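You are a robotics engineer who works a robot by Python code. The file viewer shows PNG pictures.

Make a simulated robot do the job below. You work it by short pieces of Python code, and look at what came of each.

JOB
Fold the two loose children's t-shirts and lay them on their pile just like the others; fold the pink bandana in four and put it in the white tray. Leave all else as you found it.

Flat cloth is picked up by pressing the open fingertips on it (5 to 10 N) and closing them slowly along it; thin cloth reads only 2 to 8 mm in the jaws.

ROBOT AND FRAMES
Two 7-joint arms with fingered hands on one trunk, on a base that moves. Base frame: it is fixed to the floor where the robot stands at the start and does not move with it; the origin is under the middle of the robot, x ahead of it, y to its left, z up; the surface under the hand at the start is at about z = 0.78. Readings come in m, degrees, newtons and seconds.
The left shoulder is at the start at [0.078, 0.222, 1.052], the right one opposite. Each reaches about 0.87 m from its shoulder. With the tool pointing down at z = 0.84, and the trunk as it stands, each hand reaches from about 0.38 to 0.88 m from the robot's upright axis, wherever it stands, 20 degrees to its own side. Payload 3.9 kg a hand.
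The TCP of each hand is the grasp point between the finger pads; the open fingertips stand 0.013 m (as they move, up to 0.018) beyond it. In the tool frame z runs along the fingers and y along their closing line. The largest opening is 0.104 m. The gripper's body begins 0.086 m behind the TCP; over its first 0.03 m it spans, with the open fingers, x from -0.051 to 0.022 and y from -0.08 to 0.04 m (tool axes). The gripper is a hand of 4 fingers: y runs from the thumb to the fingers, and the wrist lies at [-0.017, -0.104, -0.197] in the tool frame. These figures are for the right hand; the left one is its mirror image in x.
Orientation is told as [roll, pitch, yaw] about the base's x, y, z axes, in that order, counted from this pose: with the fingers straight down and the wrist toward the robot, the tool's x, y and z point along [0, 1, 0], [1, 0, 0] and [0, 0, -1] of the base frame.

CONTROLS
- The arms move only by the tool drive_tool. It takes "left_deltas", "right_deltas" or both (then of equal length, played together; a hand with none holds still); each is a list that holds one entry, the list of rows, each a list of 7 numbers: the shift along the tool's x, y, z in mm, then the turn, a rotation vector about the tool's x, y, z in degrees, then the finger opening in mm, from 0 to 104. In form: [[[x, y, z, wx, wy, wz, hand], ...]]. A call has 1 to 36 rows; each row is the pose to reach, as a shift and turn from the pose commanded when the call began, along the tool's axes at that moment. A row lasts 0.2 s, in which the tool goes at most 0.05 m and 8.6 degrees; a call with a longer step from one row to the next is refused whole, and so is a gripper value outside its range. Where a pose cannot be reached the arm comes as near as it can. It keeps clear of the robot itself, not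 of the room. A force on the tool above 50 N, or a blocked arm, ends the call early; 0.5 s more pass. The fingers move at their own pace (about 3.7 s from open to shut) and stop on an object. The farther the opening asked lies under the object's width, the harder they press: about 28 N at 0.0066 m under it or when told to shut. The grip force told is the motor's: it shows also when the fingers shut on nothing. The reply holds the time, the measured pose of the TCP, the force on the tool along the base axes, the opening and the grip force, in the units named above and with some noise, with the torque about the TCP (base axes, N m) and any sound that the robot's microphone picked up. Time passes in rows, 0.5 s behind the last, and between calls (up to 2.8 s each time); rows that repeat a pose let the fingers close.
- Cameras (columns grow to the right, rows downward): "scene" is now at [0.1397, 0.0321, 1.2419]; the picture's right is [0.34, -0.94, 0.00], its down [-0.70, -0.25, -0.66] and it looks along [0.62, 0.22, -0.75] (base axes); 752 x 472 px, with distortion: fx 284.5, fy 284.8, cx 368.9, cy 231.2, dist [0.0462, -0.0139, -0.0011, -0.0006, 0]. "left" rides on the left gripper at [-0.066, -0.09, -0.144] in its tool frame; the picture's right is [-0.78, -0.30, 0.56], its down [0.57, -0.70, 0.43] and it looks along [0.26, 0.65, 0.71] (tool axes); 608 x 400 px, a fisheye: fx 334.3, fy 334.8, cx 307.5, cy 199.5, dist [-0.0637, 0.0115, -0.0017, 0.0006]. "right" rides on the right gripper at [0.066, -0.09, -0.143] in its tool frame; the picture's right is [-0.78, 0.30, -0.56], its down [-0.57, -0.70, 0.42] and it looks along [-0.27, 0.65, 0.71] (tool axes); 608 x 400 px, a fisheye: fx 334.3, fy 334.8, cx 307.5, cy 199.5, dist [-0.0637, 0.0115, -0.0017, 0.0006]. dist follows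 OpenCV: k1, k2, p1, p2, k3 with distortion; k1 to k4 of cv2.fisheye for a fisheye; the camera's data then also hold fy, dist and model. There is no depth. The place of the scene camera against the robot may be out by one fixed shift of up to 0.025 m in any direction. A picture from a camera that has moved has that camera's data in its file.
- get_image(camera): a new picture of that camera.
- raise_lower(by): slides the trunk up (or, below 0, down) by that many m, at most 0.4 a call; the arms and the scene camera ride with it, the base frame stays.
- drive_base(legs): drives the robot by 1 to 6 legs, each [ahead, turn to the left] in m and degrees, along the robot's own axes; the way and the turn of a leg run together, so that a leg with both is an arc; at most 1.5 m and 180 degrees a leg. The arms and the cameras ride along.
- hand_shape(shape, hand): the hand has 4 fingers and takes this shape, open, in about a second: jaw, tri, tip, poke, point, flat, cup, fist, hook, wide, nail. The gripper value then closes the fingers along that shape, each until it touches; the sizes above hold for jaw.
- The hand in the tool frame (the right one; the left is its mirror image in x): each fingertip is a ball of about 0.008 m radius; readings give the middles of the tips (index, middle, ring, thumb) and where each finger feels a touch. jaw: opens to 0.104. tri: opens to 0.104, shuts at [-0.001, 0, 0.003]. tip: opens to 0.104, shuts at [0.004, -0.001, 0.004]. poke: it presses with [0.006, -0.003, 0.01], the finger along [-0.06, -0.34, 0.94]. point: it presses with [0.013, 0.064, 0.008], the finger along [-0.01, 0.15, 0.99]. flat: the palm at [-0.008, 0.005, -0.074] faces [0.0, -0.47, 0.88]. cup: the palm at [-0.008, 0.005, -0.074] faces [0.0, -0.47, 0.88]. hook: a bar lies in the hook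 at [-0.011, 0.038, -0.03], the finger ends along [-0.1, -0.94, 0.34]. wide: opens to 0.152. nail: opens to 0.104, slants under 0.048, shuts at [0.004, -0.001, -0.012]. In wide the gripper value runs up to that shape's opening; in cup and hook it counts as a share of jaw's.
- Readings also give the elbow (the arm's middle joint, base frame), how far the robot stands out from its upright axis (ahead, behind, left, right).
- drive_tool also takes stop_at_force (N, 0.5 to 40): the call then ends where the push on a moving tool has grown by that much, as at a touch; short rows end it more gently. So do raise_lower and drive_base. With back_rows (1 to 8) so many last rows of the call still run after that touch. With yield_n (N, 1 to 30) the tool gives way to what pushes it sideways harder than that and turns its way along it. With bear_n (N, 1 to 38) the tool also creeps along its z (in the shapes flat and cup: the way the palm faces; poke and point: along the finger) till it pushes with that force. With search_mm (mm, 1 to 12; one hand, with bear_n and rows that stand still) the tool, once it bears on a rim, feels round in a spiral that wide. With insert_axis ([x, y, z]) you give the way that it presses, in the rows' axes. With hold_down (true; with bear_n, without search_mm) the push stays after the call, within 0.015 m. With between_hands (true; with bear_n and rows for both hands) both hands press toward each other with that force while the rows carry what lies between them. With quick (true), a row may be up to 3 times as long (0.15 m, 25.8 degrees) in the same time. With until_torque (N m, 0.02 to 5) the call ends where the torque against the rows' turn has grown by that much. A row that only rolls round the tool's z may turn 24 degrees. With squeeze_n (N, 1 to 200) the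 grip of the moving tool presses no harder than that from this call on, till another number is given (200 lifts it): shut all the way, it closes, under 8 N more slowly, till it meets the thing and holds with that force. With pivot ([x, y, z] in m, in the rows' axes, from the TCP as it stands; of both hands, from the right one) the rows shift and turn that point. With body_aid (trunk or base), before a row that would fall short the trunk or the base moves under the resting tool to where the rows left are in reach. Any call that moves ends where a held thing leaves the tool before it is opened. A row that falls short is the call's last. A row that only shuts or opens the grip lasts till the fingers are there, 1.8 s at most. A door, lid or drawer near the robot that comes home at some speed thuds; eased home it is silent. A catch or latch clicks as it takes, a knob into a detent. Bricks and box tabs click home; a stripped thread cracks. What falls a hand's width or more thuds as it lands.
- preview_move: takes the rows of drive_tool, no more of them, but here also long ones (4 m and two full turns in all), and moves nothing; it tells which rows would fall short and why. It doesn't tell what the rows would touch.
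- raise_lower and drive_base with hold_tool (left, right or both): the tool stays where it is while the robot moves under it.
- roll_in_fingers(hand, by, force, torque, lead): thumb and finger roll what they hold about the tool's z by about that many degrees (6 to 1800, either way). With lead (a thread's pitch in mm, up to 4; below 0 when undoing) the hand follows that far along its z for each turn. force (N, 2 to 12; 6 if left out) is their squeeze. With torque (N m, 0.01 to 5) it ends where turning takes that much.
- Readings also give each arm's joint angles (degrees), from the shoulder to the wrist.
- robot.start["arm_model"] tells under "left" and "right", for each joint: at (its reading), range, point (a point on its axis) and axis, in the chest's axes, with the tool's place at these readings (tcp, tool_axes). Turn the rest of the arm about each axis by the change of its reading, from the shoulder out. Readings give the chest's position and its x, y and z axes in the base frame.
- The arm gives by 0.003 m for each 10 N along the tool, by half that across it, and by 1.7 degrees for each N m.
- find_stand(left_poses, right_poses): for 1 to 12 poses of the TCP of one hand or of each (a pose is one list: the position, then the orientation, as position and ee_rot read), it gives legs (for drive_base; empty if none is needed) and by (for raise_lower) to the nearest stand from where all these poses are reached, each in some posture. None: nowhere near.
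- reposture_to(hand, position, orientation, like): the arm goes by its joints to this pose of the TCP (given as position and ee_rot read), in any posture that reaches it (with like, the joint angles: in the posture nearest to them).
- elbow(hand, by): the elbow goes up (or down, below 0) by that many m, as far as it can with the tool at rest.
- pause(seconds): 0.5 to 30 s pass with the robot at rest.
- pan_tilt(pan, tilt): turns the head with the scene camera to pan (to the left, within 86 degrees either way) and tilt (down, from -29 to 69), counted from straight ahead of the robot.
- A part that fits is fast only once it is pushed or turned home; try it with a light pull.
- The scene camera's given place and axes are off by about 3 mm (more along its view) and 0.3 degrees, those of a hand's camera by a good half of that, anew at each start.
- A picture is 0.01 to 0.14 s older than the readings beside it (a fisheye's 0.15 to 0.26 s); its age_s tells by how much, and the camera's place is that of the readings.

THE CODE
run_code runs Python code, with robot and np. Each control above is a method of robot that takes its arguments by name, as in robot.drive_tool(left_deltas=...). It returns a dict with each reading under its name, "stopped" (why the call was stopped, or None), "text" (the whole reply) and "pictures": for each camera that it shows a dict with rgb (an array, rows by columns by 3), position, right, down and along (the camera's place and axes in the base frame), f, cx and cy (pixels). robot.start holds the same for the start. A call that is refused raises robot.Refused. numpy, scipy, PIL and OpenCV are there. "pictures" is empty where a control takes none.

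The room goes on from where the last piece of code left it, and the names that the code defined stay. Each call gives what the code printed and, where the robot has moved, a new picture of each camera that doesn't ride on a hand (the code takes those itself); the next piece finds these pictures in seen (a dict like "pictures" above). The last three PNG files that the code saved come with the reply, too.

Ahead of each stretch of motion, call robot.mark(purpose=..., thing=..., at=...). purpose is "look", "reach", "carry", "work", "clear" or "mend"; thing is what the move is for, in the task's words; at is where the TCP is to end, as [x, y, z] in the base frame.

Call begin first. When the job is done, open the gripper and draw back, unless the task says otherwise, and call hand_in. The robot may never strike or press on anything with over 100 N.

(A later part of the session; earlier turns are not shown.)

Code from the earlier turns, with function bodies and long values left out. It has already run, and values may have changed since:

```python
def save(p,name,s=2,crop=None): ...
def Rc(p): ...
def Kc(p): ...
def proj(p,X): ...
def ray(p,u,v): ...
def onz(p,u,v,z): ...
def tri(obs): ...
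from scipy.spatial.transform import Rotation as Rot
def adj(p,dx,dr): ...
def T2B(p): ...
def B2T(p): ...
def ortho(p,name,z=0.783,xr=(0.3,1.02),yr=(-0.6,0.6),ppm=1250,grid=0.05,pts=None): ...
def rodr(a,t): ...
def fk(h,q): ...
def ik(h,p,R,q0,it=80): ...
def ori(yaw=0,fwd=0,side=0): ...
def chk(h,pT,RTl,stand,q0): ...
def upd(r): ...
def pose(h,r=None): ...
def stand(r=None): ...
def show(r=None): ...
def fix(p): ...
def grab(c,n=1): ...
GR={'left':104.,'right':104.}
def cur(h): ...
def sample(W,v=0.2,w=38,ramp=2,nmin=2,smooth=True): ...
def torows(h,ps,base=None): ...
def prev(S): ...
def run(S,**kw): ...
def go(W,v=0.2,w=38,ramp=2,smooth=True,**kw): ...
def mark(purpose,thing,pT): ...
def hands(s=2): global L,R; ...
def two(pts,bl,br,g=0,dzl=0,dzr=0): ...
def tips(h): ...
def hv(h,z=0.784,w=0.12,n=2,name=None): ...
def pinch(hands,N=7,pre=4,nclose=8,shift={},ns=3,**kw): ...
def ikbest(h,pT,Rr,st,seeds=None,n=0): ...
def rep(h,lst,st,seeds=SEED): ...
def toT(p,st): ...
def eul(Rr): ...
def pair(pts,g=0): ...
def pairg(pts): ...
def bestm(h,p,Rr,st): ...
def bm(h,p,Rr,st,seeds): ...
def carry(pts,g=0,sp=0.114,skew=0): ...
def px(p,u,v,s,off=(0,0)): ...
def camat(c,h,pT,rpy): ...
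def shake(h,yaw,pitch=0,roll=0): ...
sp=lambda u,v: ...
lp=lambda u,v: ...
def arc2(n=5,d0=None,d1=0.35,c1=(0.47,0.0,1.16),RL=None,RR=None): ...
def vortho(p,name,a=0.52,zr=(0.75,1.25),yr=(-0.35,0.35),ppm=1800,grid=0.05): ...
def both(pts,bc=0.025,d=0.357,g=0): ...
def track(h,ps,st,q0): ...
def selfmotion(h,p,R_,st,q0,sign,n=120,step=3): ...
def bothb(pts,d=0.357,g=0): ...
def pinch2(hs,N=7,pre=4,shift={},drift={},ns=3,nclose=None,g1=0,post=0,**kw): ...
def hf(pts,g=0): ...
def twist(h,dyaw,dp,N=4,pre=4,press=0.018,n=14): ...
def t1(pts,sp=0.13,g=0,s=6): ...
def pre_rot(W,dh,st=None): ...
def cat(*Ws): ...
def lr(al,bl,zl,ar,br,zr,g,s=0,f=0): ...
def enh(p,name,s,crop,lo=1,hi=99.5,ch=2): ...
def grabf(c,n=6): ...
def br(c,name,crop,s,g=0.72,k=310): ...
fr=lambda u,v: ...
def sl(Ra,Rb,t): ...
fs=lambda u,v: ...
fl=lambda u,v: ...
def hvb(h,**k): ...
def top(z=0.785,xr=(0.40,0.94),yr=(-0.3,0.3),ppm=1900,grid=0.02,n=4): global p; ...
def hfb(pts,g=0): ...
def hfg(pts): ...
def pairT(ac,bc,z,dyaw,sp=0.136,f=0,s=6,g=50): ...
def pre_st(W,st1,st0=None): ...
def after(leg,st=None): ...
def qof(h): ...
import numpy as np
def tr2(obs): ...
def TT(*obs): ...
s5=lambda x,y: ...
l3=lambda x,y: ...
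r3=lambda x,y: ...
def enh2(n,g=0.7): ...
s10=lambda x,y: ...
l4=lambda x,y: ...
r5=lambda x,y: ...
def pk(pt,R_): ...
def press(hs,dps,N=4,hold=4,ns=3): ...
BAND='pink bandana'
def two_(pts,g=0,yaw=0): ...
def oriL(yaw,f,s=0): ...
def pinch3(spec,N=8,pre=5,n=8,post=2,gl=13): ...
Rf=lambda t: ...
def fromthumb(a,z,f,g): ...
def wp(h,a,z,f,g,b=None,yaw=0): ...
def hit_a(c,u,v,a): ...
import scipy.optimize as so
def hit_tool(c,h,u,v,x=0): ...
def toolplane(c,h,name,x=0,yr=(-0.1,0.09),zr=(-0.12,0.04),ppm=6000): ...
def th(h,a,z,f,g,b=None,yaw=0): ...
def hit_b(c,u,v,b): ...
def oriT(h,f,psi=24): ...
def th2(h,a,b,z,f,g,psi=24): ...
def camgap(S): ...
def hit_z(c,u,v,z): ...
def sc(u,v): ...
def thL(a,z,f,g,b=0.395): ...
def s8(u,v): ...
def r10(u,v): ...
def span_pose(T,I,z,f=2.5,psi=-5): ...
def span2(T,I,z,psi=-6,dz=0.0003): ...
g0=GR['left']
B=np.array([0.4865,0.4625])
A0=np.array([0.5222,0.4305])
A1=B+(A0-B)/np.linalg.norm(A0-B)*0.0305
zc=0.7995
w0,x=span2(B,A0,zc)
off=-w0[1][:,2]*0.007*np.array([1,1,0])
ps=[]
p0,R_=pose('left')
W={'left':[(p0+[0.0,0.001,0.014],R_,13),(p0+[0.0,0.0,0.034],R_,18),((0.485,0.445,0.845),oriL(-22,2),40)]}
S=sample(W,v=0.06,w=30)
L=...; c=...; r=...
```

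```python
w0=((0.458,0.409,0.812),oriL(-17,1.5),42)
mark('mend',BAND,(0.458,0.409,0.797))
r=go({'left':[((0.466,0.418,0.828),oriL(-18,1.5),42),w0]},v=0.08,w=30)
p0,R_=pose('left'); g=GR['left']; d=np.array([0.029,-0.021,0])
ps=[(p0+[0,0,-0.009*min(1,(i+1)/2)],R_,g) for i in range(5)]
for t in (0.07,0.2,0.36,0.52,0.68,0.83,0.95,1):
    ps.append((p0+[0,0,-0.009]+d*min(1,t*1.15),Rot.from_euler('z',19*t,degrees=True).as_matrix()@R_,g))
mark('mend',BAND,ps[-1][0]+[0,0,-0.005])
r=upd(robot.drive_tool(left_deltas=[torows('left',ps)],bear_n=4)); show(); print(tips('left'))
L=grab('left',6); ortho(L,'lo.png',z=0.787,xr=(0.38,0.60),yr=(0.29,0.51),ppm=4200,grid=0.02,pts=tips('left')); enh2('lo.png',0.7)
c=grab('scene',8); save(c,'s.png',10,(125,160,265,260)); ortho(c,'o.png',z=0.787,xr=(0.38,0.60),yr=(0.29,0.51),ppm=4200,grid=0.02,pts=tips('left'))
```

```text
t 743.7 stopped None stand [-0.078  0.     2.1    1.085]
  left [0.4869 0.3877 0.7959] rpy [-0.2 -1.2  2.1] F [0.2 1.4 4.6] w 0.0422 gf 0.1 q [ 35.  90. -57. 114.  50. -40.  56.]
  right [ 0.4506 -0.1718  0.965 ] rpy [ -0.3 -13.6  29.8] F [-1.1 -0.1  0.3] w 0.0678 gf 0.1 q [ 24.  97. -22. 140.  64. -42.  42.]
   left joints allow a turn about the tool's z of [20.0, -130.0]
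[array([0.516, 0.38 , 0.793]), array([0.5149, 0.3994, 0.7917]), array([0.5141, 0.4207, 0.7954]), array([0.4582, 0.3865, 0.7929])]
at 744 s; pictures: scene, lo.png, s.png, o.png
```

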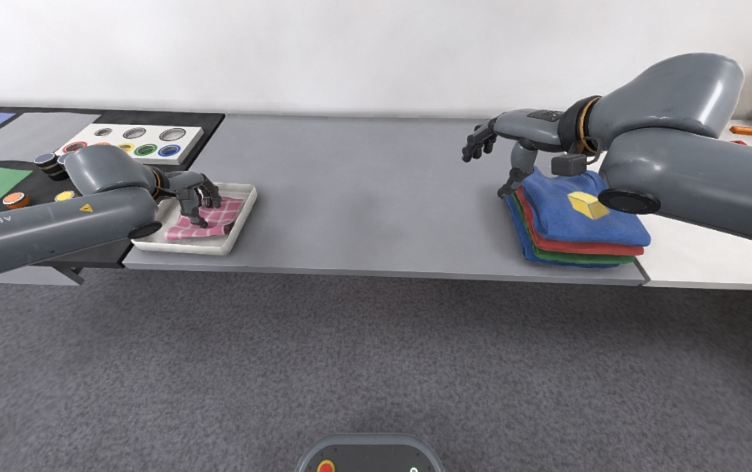

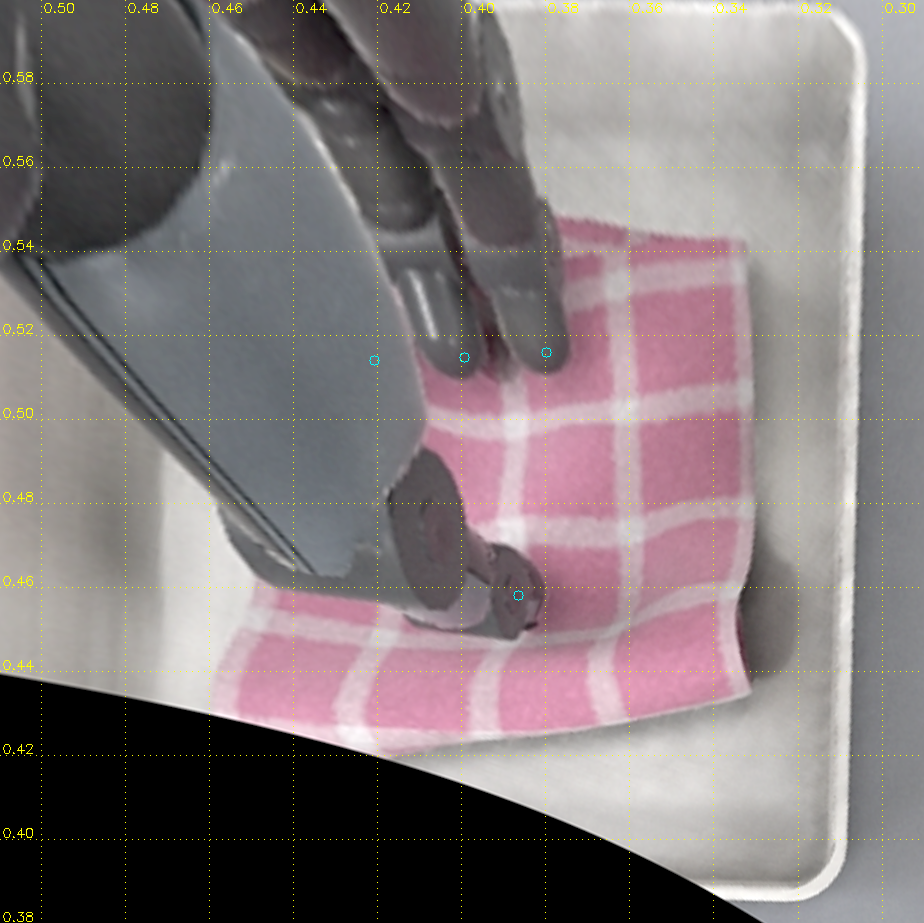

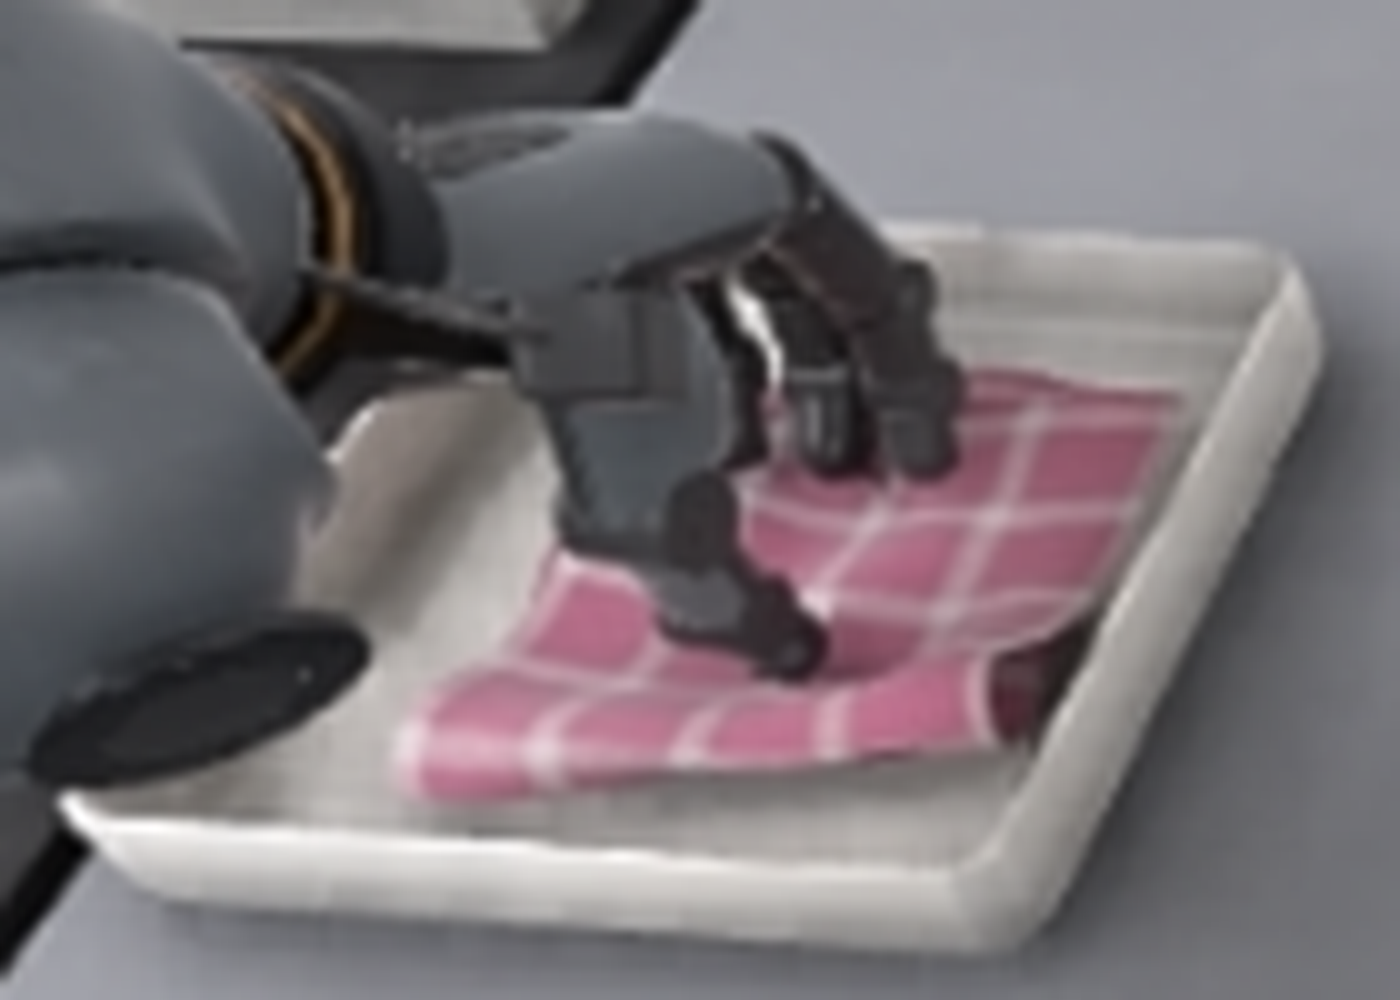

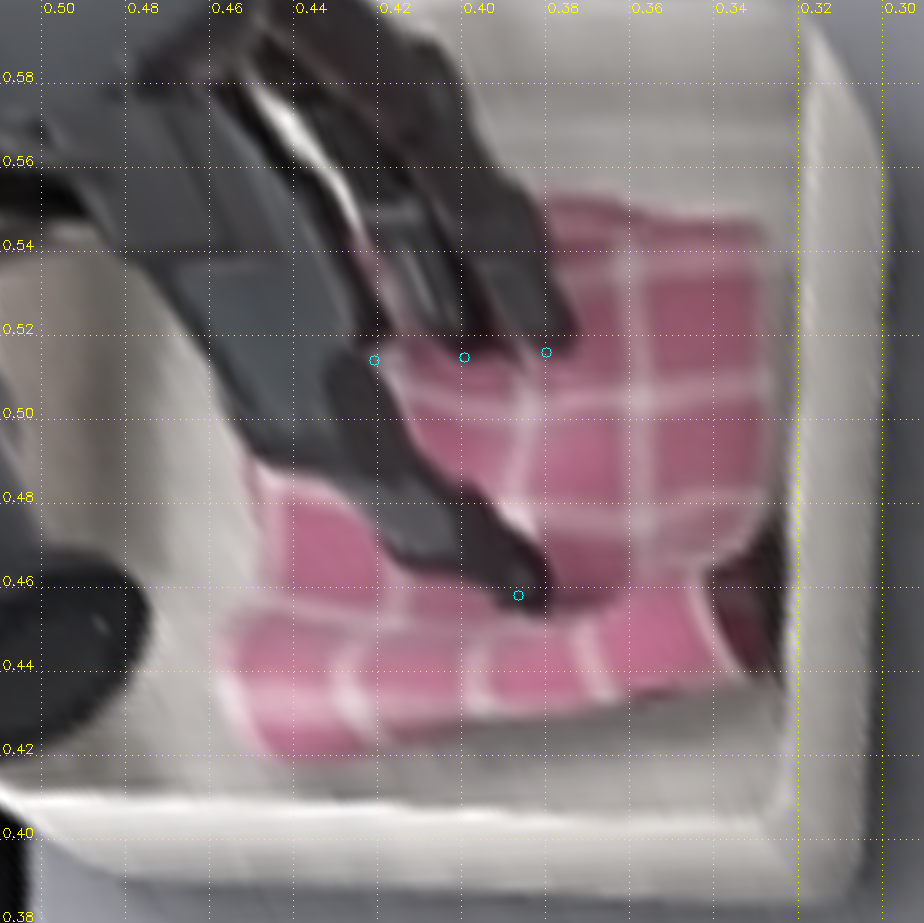

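```python
p0,R_=pose('left')
W={'left':[(p0+[0,0,0.018],R_,42),((0.487,0.41,0.84),oriL(-3,1.5),46),((0.487,0.452,0.848),oriL(-10,1.5),52)]}
S=sample(W,v=0.09,w=30); r=prev(S)
if 'every row' in r['text']:
    mark('clear',BAND,W['left'][-1][0]); r=run(S); show(); print(tips('left'))
    L=grab('left',6); ortho(L,'lo.png',z=0.787,xr=(0.38,0.60),yr=(0.29,0.51),ppm=4200,grid=0.02,pts=tips('left')); enh2('lo.png',0.7)
    c=grab('scene',8); save(c,'s.png',10,(125,160,265,260)); ortho(c,'o.png',z=0.787,xr=(0.38,0.60),yr=(0.29,0.51),ppm=4200,grid=0.02,pts=tips('left'))
```

```text
7 rows; every row is in reach
left fingertips at the last pose, as now bent (base frame): [[0.356, 0.574, 0.842], [0.353, 0.594, 0.842], [0.35, 0.615, 0.845], [0.297, 0.575, 0.841]]
t 745.5 stopped None stand [-0.077  0.001  2.1    1.085]
  left [0.4868 0.4523 0.8454] rpy [-0.2 -1.8 -9.9] F [ 0.4  0.4 -1. ] w 0.0509 gf 0.1 q [ 40.  98. -54. 108.  85. -34.  16.]
  right [ 0.4512 -0.1713  0.9647] rpy [ -0.3 -13.6  29.8] F [-0.9 -0.3  0.2] w 0.0678 gf 0.1 q [ 24.  97. -22. 140.  64. -42.  42.]
   left joints allow a turn about the tool's z of [170.0, -160.0]
[array([0.5172, 0.437 , 0.8427]), array([0.5225, 0.4572, 0.8417]), array([0.5263, 0.4777, 0.8459]), array([0.453 , 0.4586, 0.8408])]
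at 745 s; pictures: scene, lo.png, s.png, o.png
```

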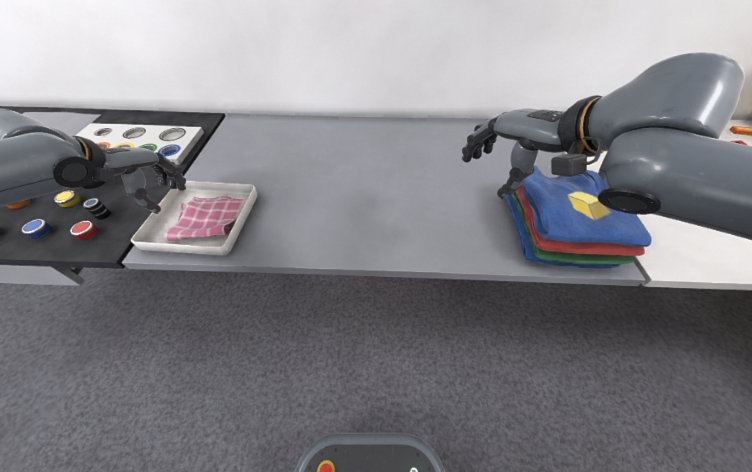

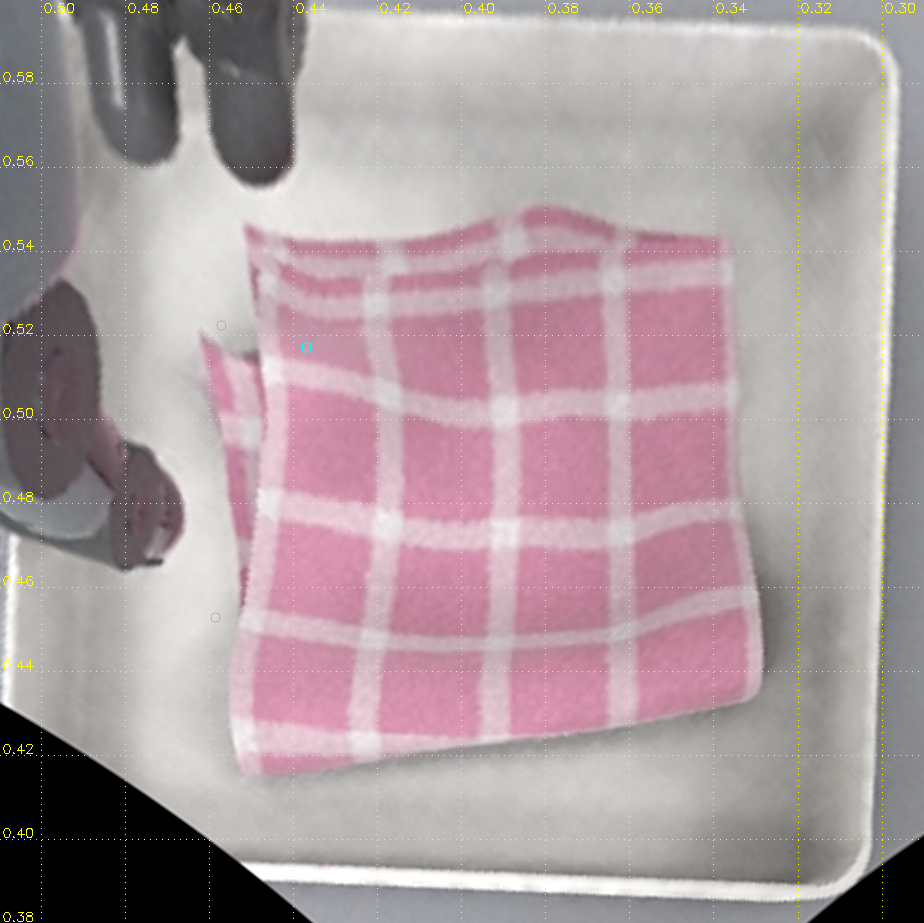

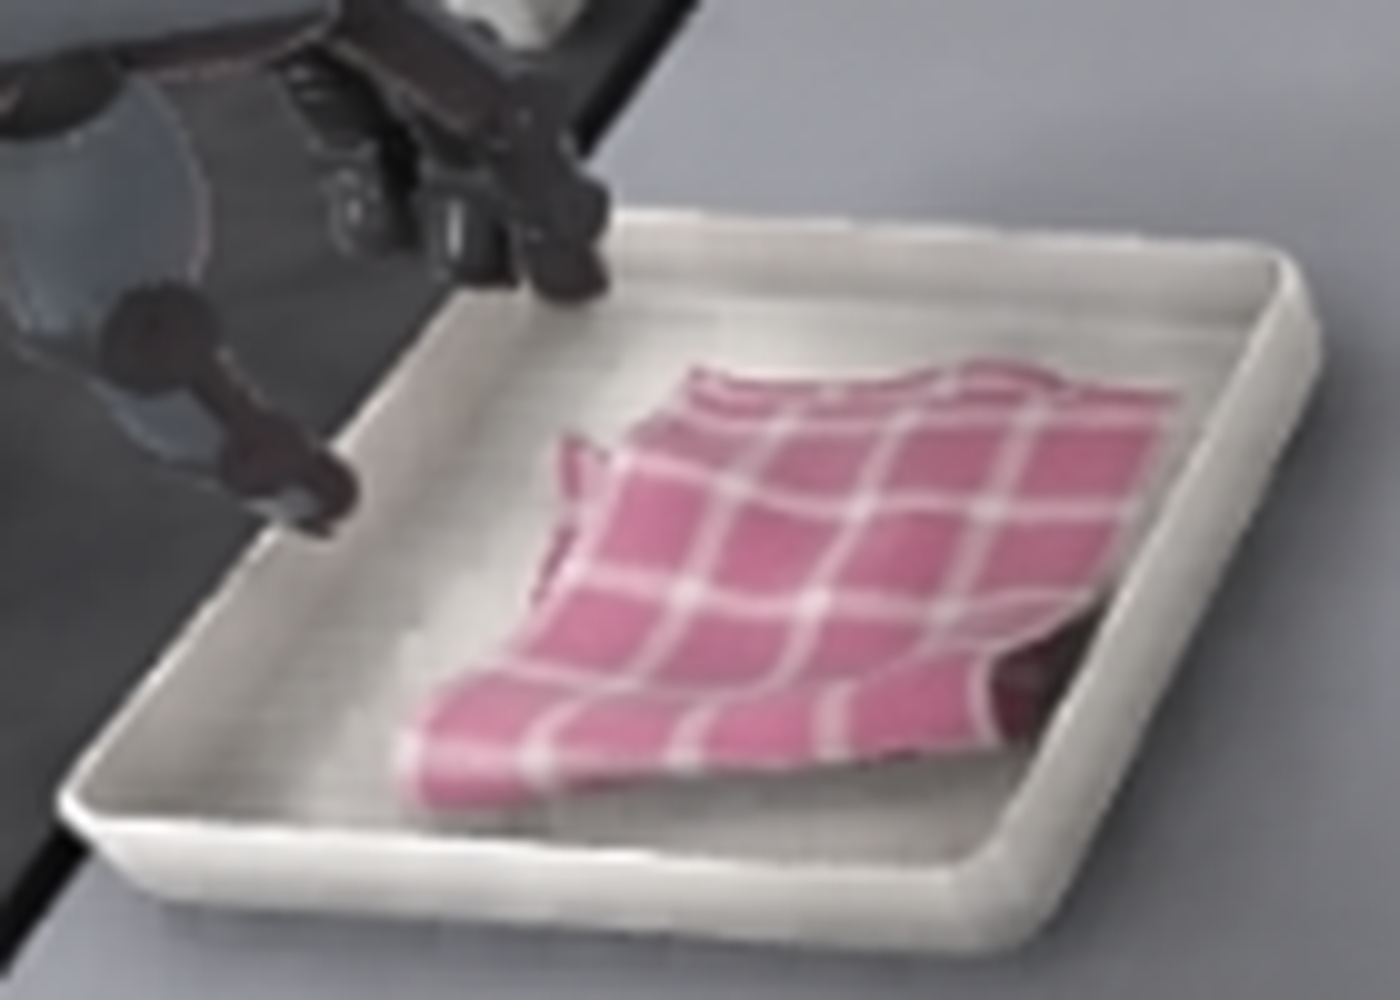

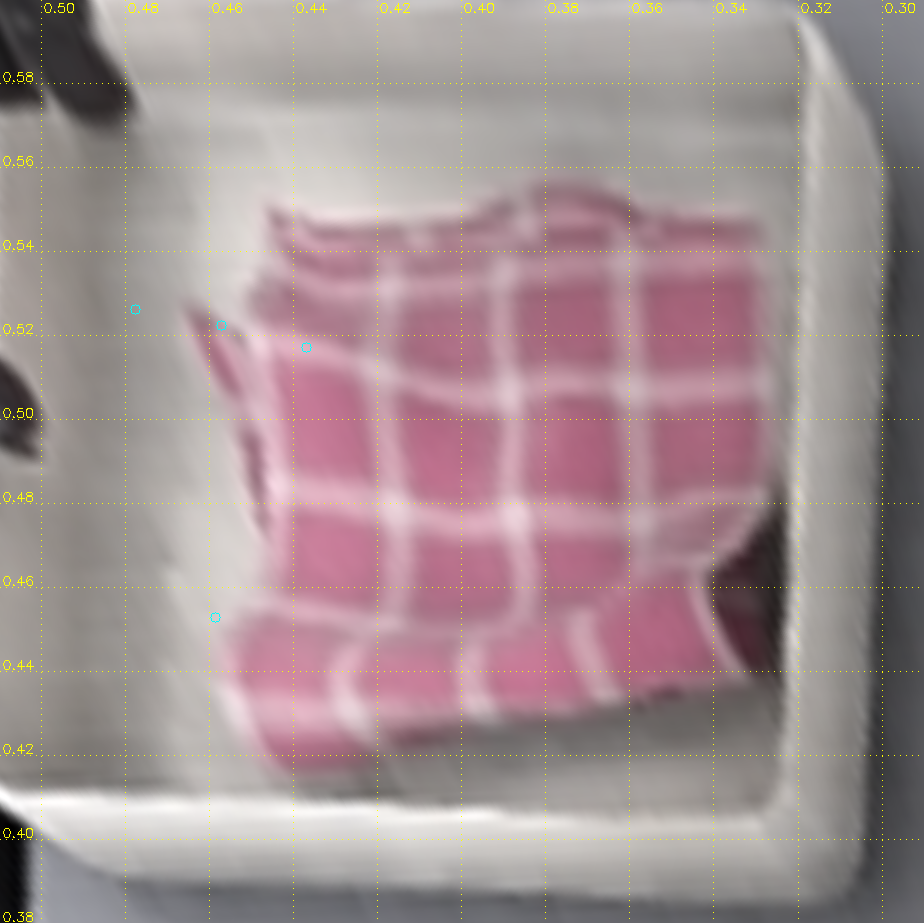

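```python
mark('mend',BAND,pose('left')[0])
r=upd(robot.hand_shape(shape='tip',hand='left')); GR['left']=1000*r['left_grip_width']; show(); print(r['left_fingertips'])
L=grab('left',3); save(L,'l.png',2); enh2('l.png'); c=grab('scene',6); save(c,'s.png',7,(80,130,265,265))
```

```text
t 746.4 stopped None stand [-0.077  0.001  2.1    1.085]
  left [0.487  0.452  0.8457] rpy [-0.2 -1.8 -9.9] F [ 0.5  0.5 -0.7] w 0.0947 gf 0.0 q [ 40.  98. -54. 108.  85. -34.  16.]
  right [ 0.4511 -0.1713  0.9647] rpy [ -0.3 -13.6  29.8] F [-0.9 -0.3  0.3] w 0.0678 gf 0.0 q [ 24.  97. -22. 140.  64. -42.  42.]
[[-0.0126, 0.0538, 0.0044], [0.0111, -0.0033, -0.0419], [0.0308, -0.0072, -0.0497], [0.0, -0.0602, 0.0018]]
at 749 s; pictures: scene, l.png, s.png
```

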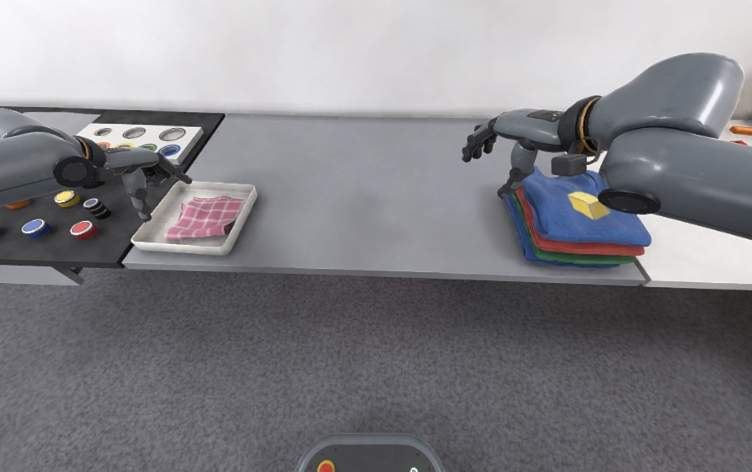

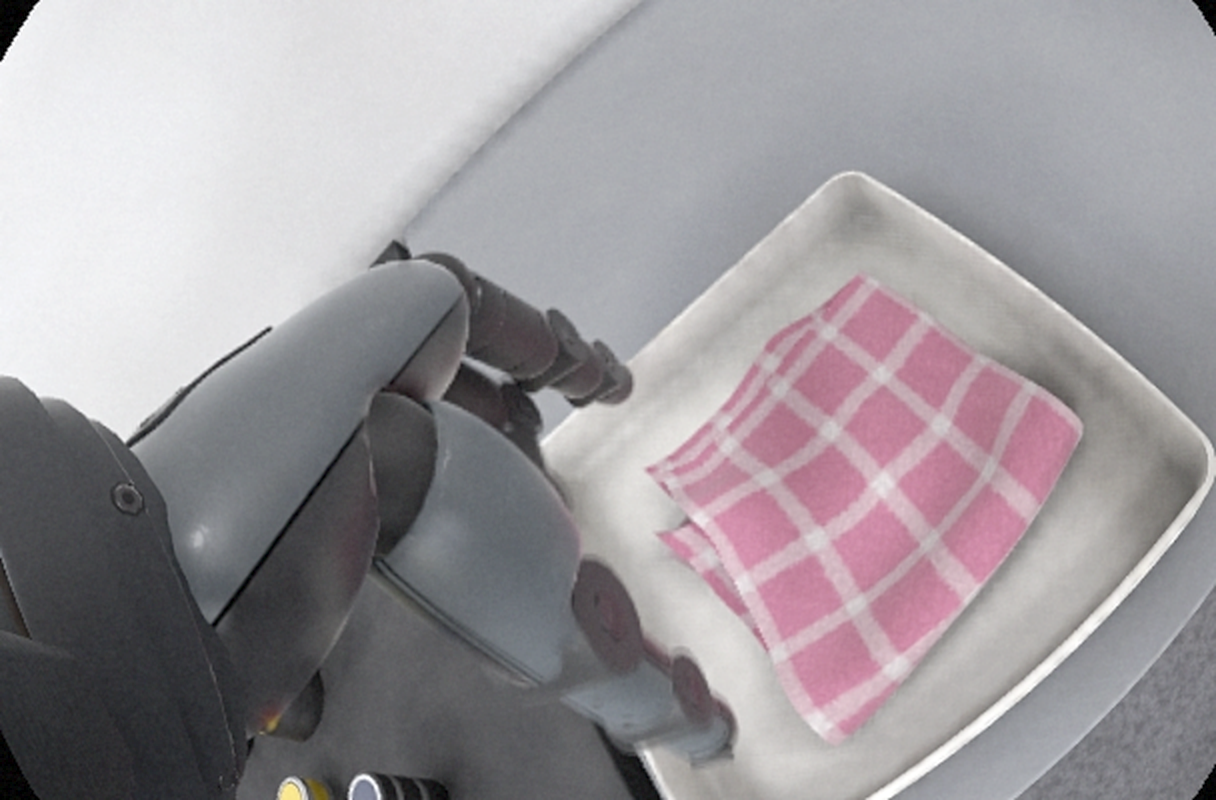

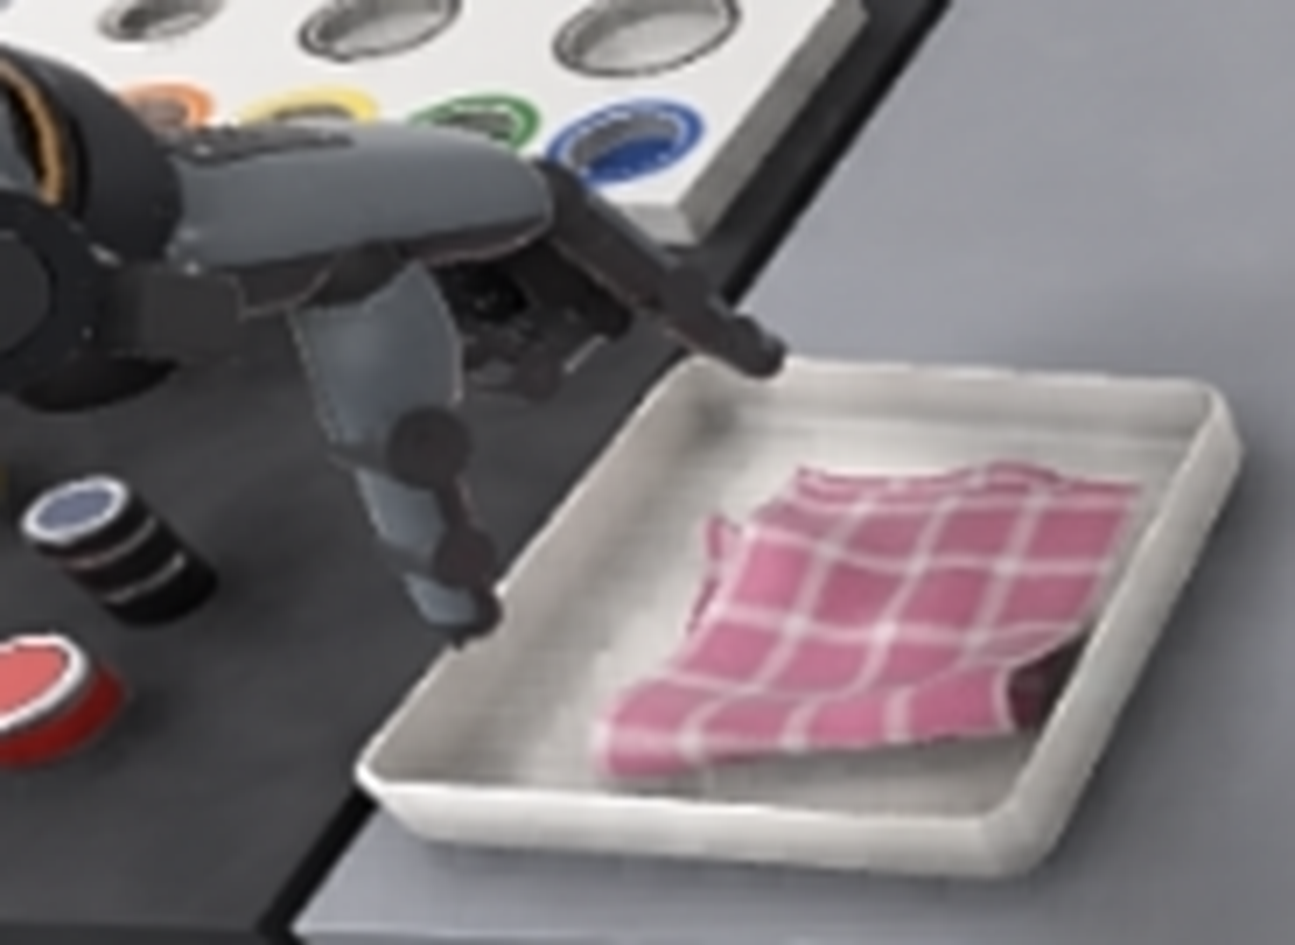

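```python
L=grab('left',10); c=grab('scene',14)
br(L,'l.png',(310,220,410,330),10,g=0.8,k=300); br(c,'s.png',(172,190,212,228),28,g=1.1,k=290)
def s7(u,v): return (c,80+u/7,130+v/7)
for nm,l,s_ in [('botcorner',(657,533),(712,517)),('top2corner',(646,470),(803,467)),('x(2,edge)',(703,522),(745,532)),('x(3,edge)',(745,588),(712,612)),('x(2,2)',(760,475),(830,553)),('x(3,2)',(815,540),(797,627)),('x(2,3)',(830,430),(920,563)),('x(3,3)',(882,485),(882,633))]:
    print(nm,TT((L,l[0]/2,l[1]/2),s7(*s_)))
```

```text
botcorner (array([0.52 , 0.46 , 0.789]), [0.0014, 0.0014])
top2corner (array([0.558, 0.454, 0.775]), [0.0022, 0.0022])
x(2,edge) (array([0.508, 0.443, 0.793]), [0.0023, 0.0023])
x(3,edge) (array([0.482, 0.445, 0.784]), [0.0019, 0.0019])
x(2,2) (array([0.51 , 0.418, 0.786]), [0.0003, 0.0003])
x(3,2) (array([0.478, 0.417, 0.783]), [0.0015, 0.0015])
x(2,3) (array([0.506, 0.388, 0.784]), [0.0019, 0.0019])
x(3,3) (array([0.476, 0.388, 0.784]), [0.0015, 0.0015])
at 753 s; pictures: l.png, s.png
```

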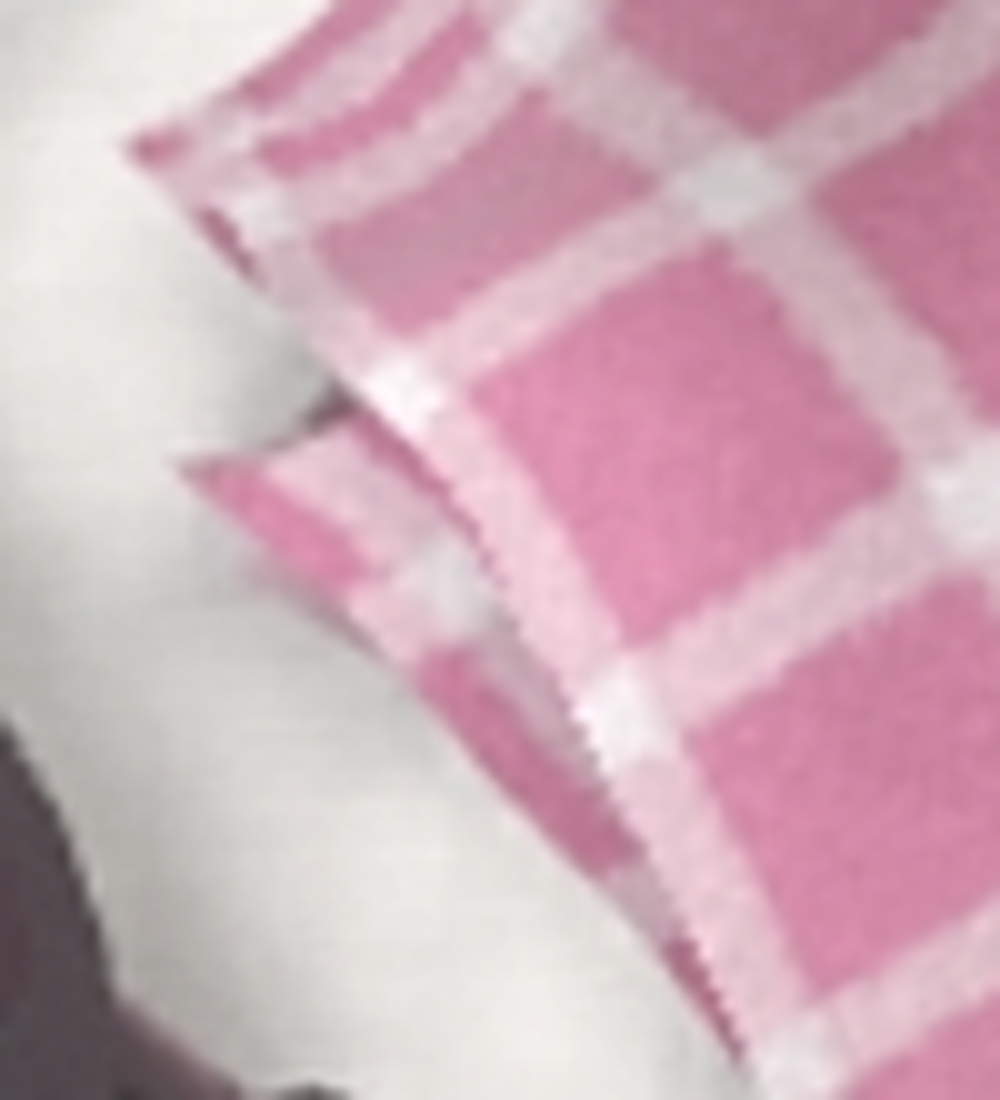

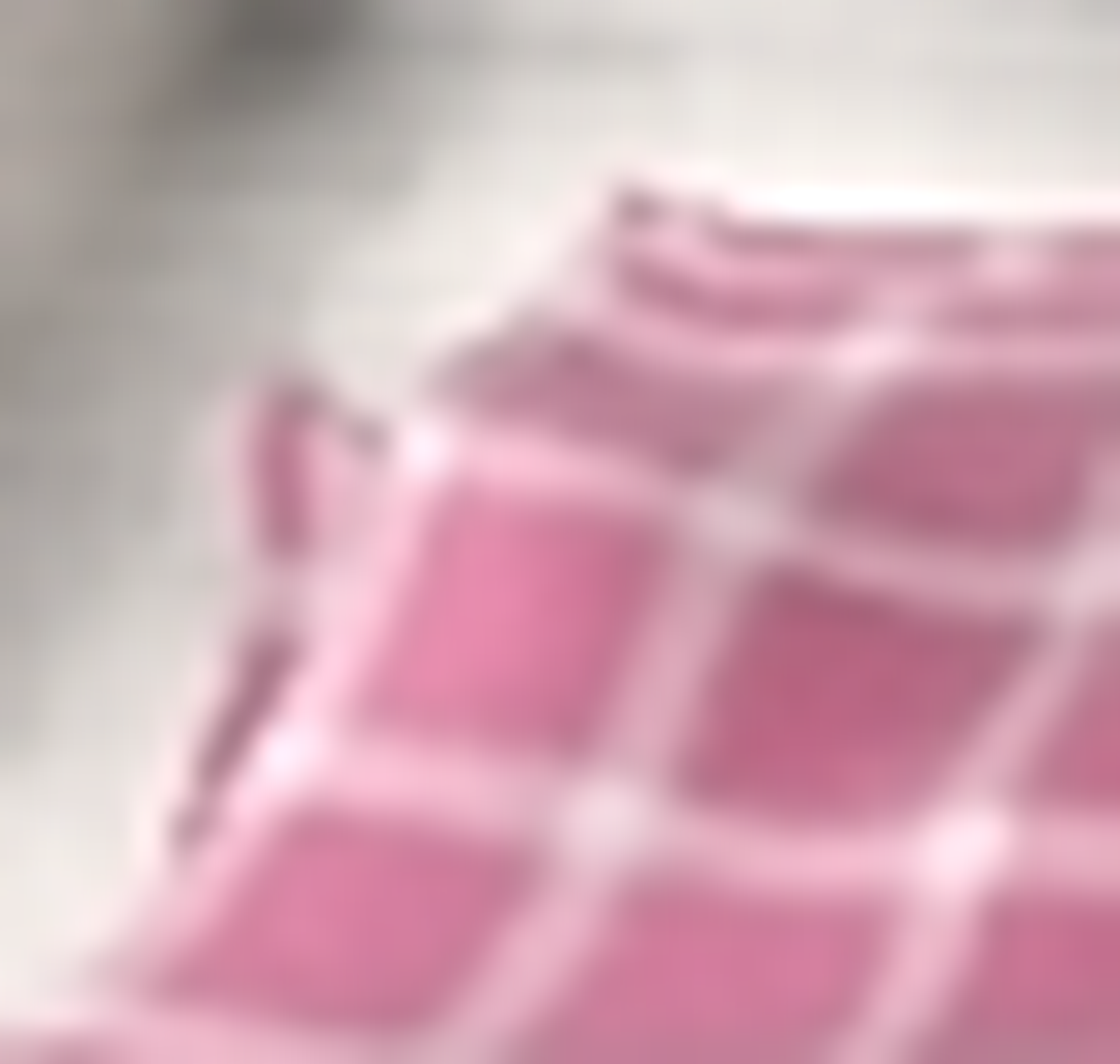

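```python
W={'left':[((0.460,0.42,0.846),oriL(-3,3),60),((0.438,0.397,0.832),oriL(2,3),30),((0.437,0.3965,0.818),oriL(2,3),27)]}
GR['left']=104.
S=sample(W,v=0.09,w=30); r=prev(S)
if 'every row' in r['text']:
    mark('mend',BAND,W['left'][-1][0]); r=run(S); show(); print(tips('left'),r['left_fingertips'])
    L=grab('left',6); ortho(L,'lo.png',z=0.790,xr=(0.37,0.57),yr=(0.29,0.51),ppm=4200,grid=0.02,pts=tips('left')); enh2('lo.png',0.7)
    c=grab('scene',8); save(c,'s.png',10,(125,160,265,260)); R=grab('right',6); save(R,'r.png',2)
```

```text
15 rows; every row is in reach
left fingertips at the last pose, as now bent (base frame): [[0.352, 0.519, 0.816], [0.286, 0.519, 0.863], [0.276, 0.536, 0.871], [0.239, 0.491, 0.814]]
t 758.7 stopped None stand [-0.077  0.001  2.1    1.085]
  left [0.4372 0.3966 0.8172] rpy [ 0.1 -2.8  1.9] F [ 0.3  0.5 -1. ] w 0.0288 gf 0.0 q [ 29. 104. -56. 125.  45. -32.  64.]
  right [ 0.4512 -0.1713  0.9647] rpy [ -0.3 -13.6  29.8] F [-1.1 -0.4  0.1] w 0.0678 gf 0.2 q [ 24.  97. -22. 140.  64. -42.  42.]
   left joints allow a turn about the tool's z of [10.0, -130.0]
[array([0.4572, 0.3881, 0.8145]), array([0.4314, 0.4069, 0.8623]), array([0.4265, 0.4255, 0.8707]), array([0.4154, 0.3958, 0.8137])] [[-0.0092, 0.0196, 0.0036], [0.0105, -0.0032, -0.0453], [0.0293, -0.0071, -0.0539], [-0.0001, -0.0219, 0.0024]]
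at 759 s; pictures: scene, lo.png, s.png, r.png
```

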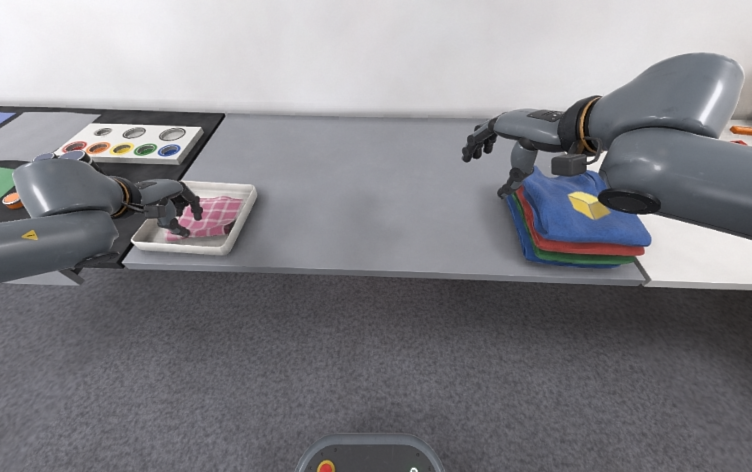

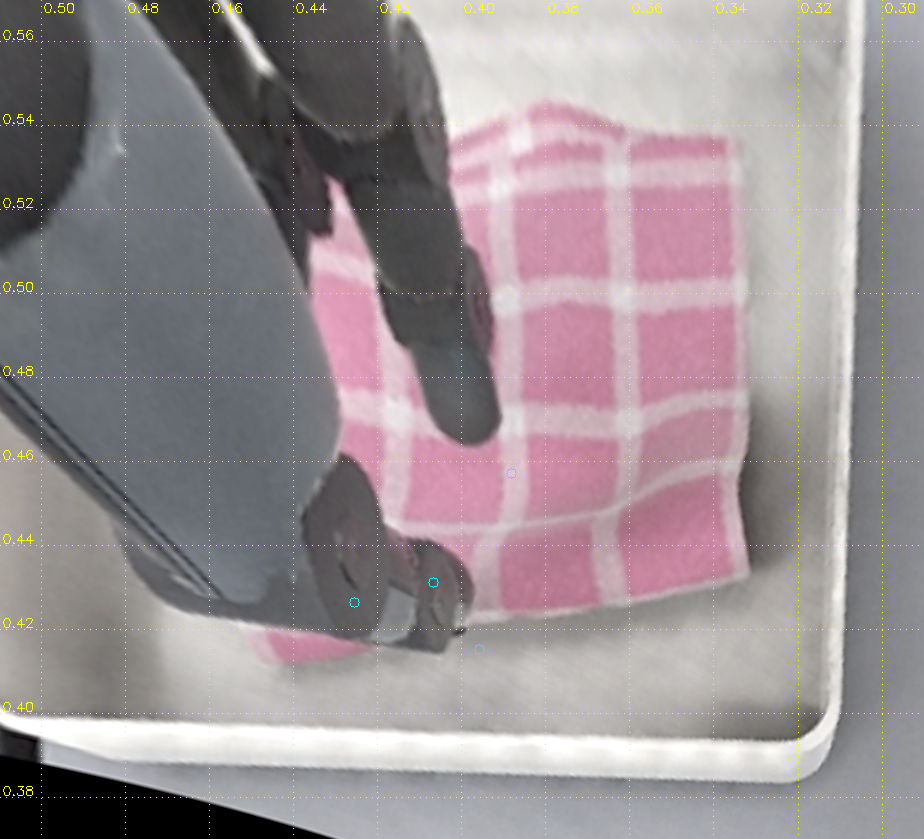

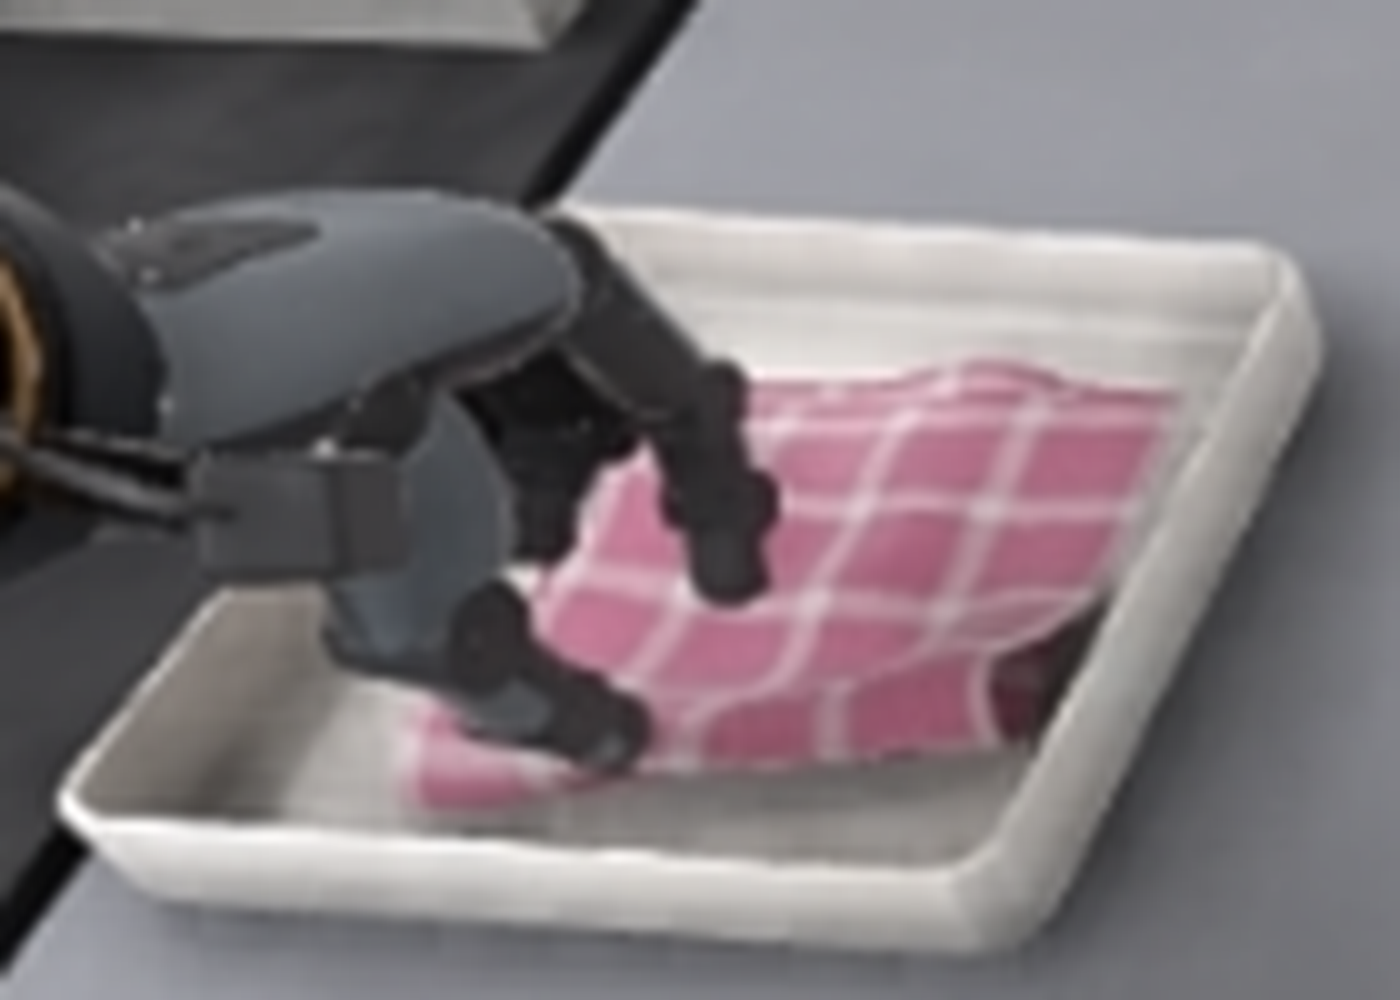

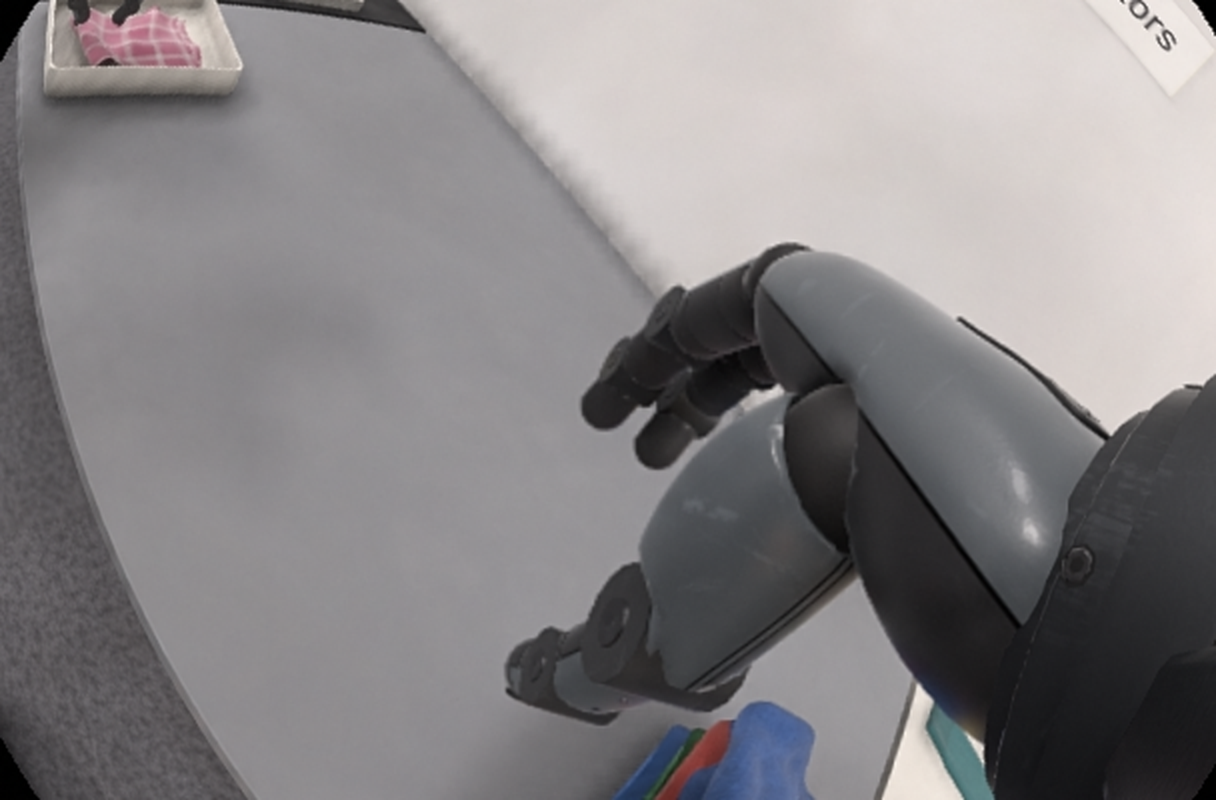

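```python
print(pose('left'), GR)
c=grab('scene',4); save(c,'s.png',5,(125,160,265,260))
cl=grab('left',3); save(cl,'l.png',2)
ortho(cl,'o.png',z=0.787,xr=(0.38,0.60),yr=(0.29,0.51),ppm=4200,grid=0.02,pts=tips('left'))
```

```text
(array([0.4372, 0.3966, 0.8172]), array([[-0.0332,  0.9983,  0.0488],
       [ 0.9994,  0.0331,  0.0034],
       [ 0.0017,  0.0488, -0.9988]])) {'left': 27.0, 'right': 68.0}
at 759 s; pictures: s.png, l.png, o.png
```

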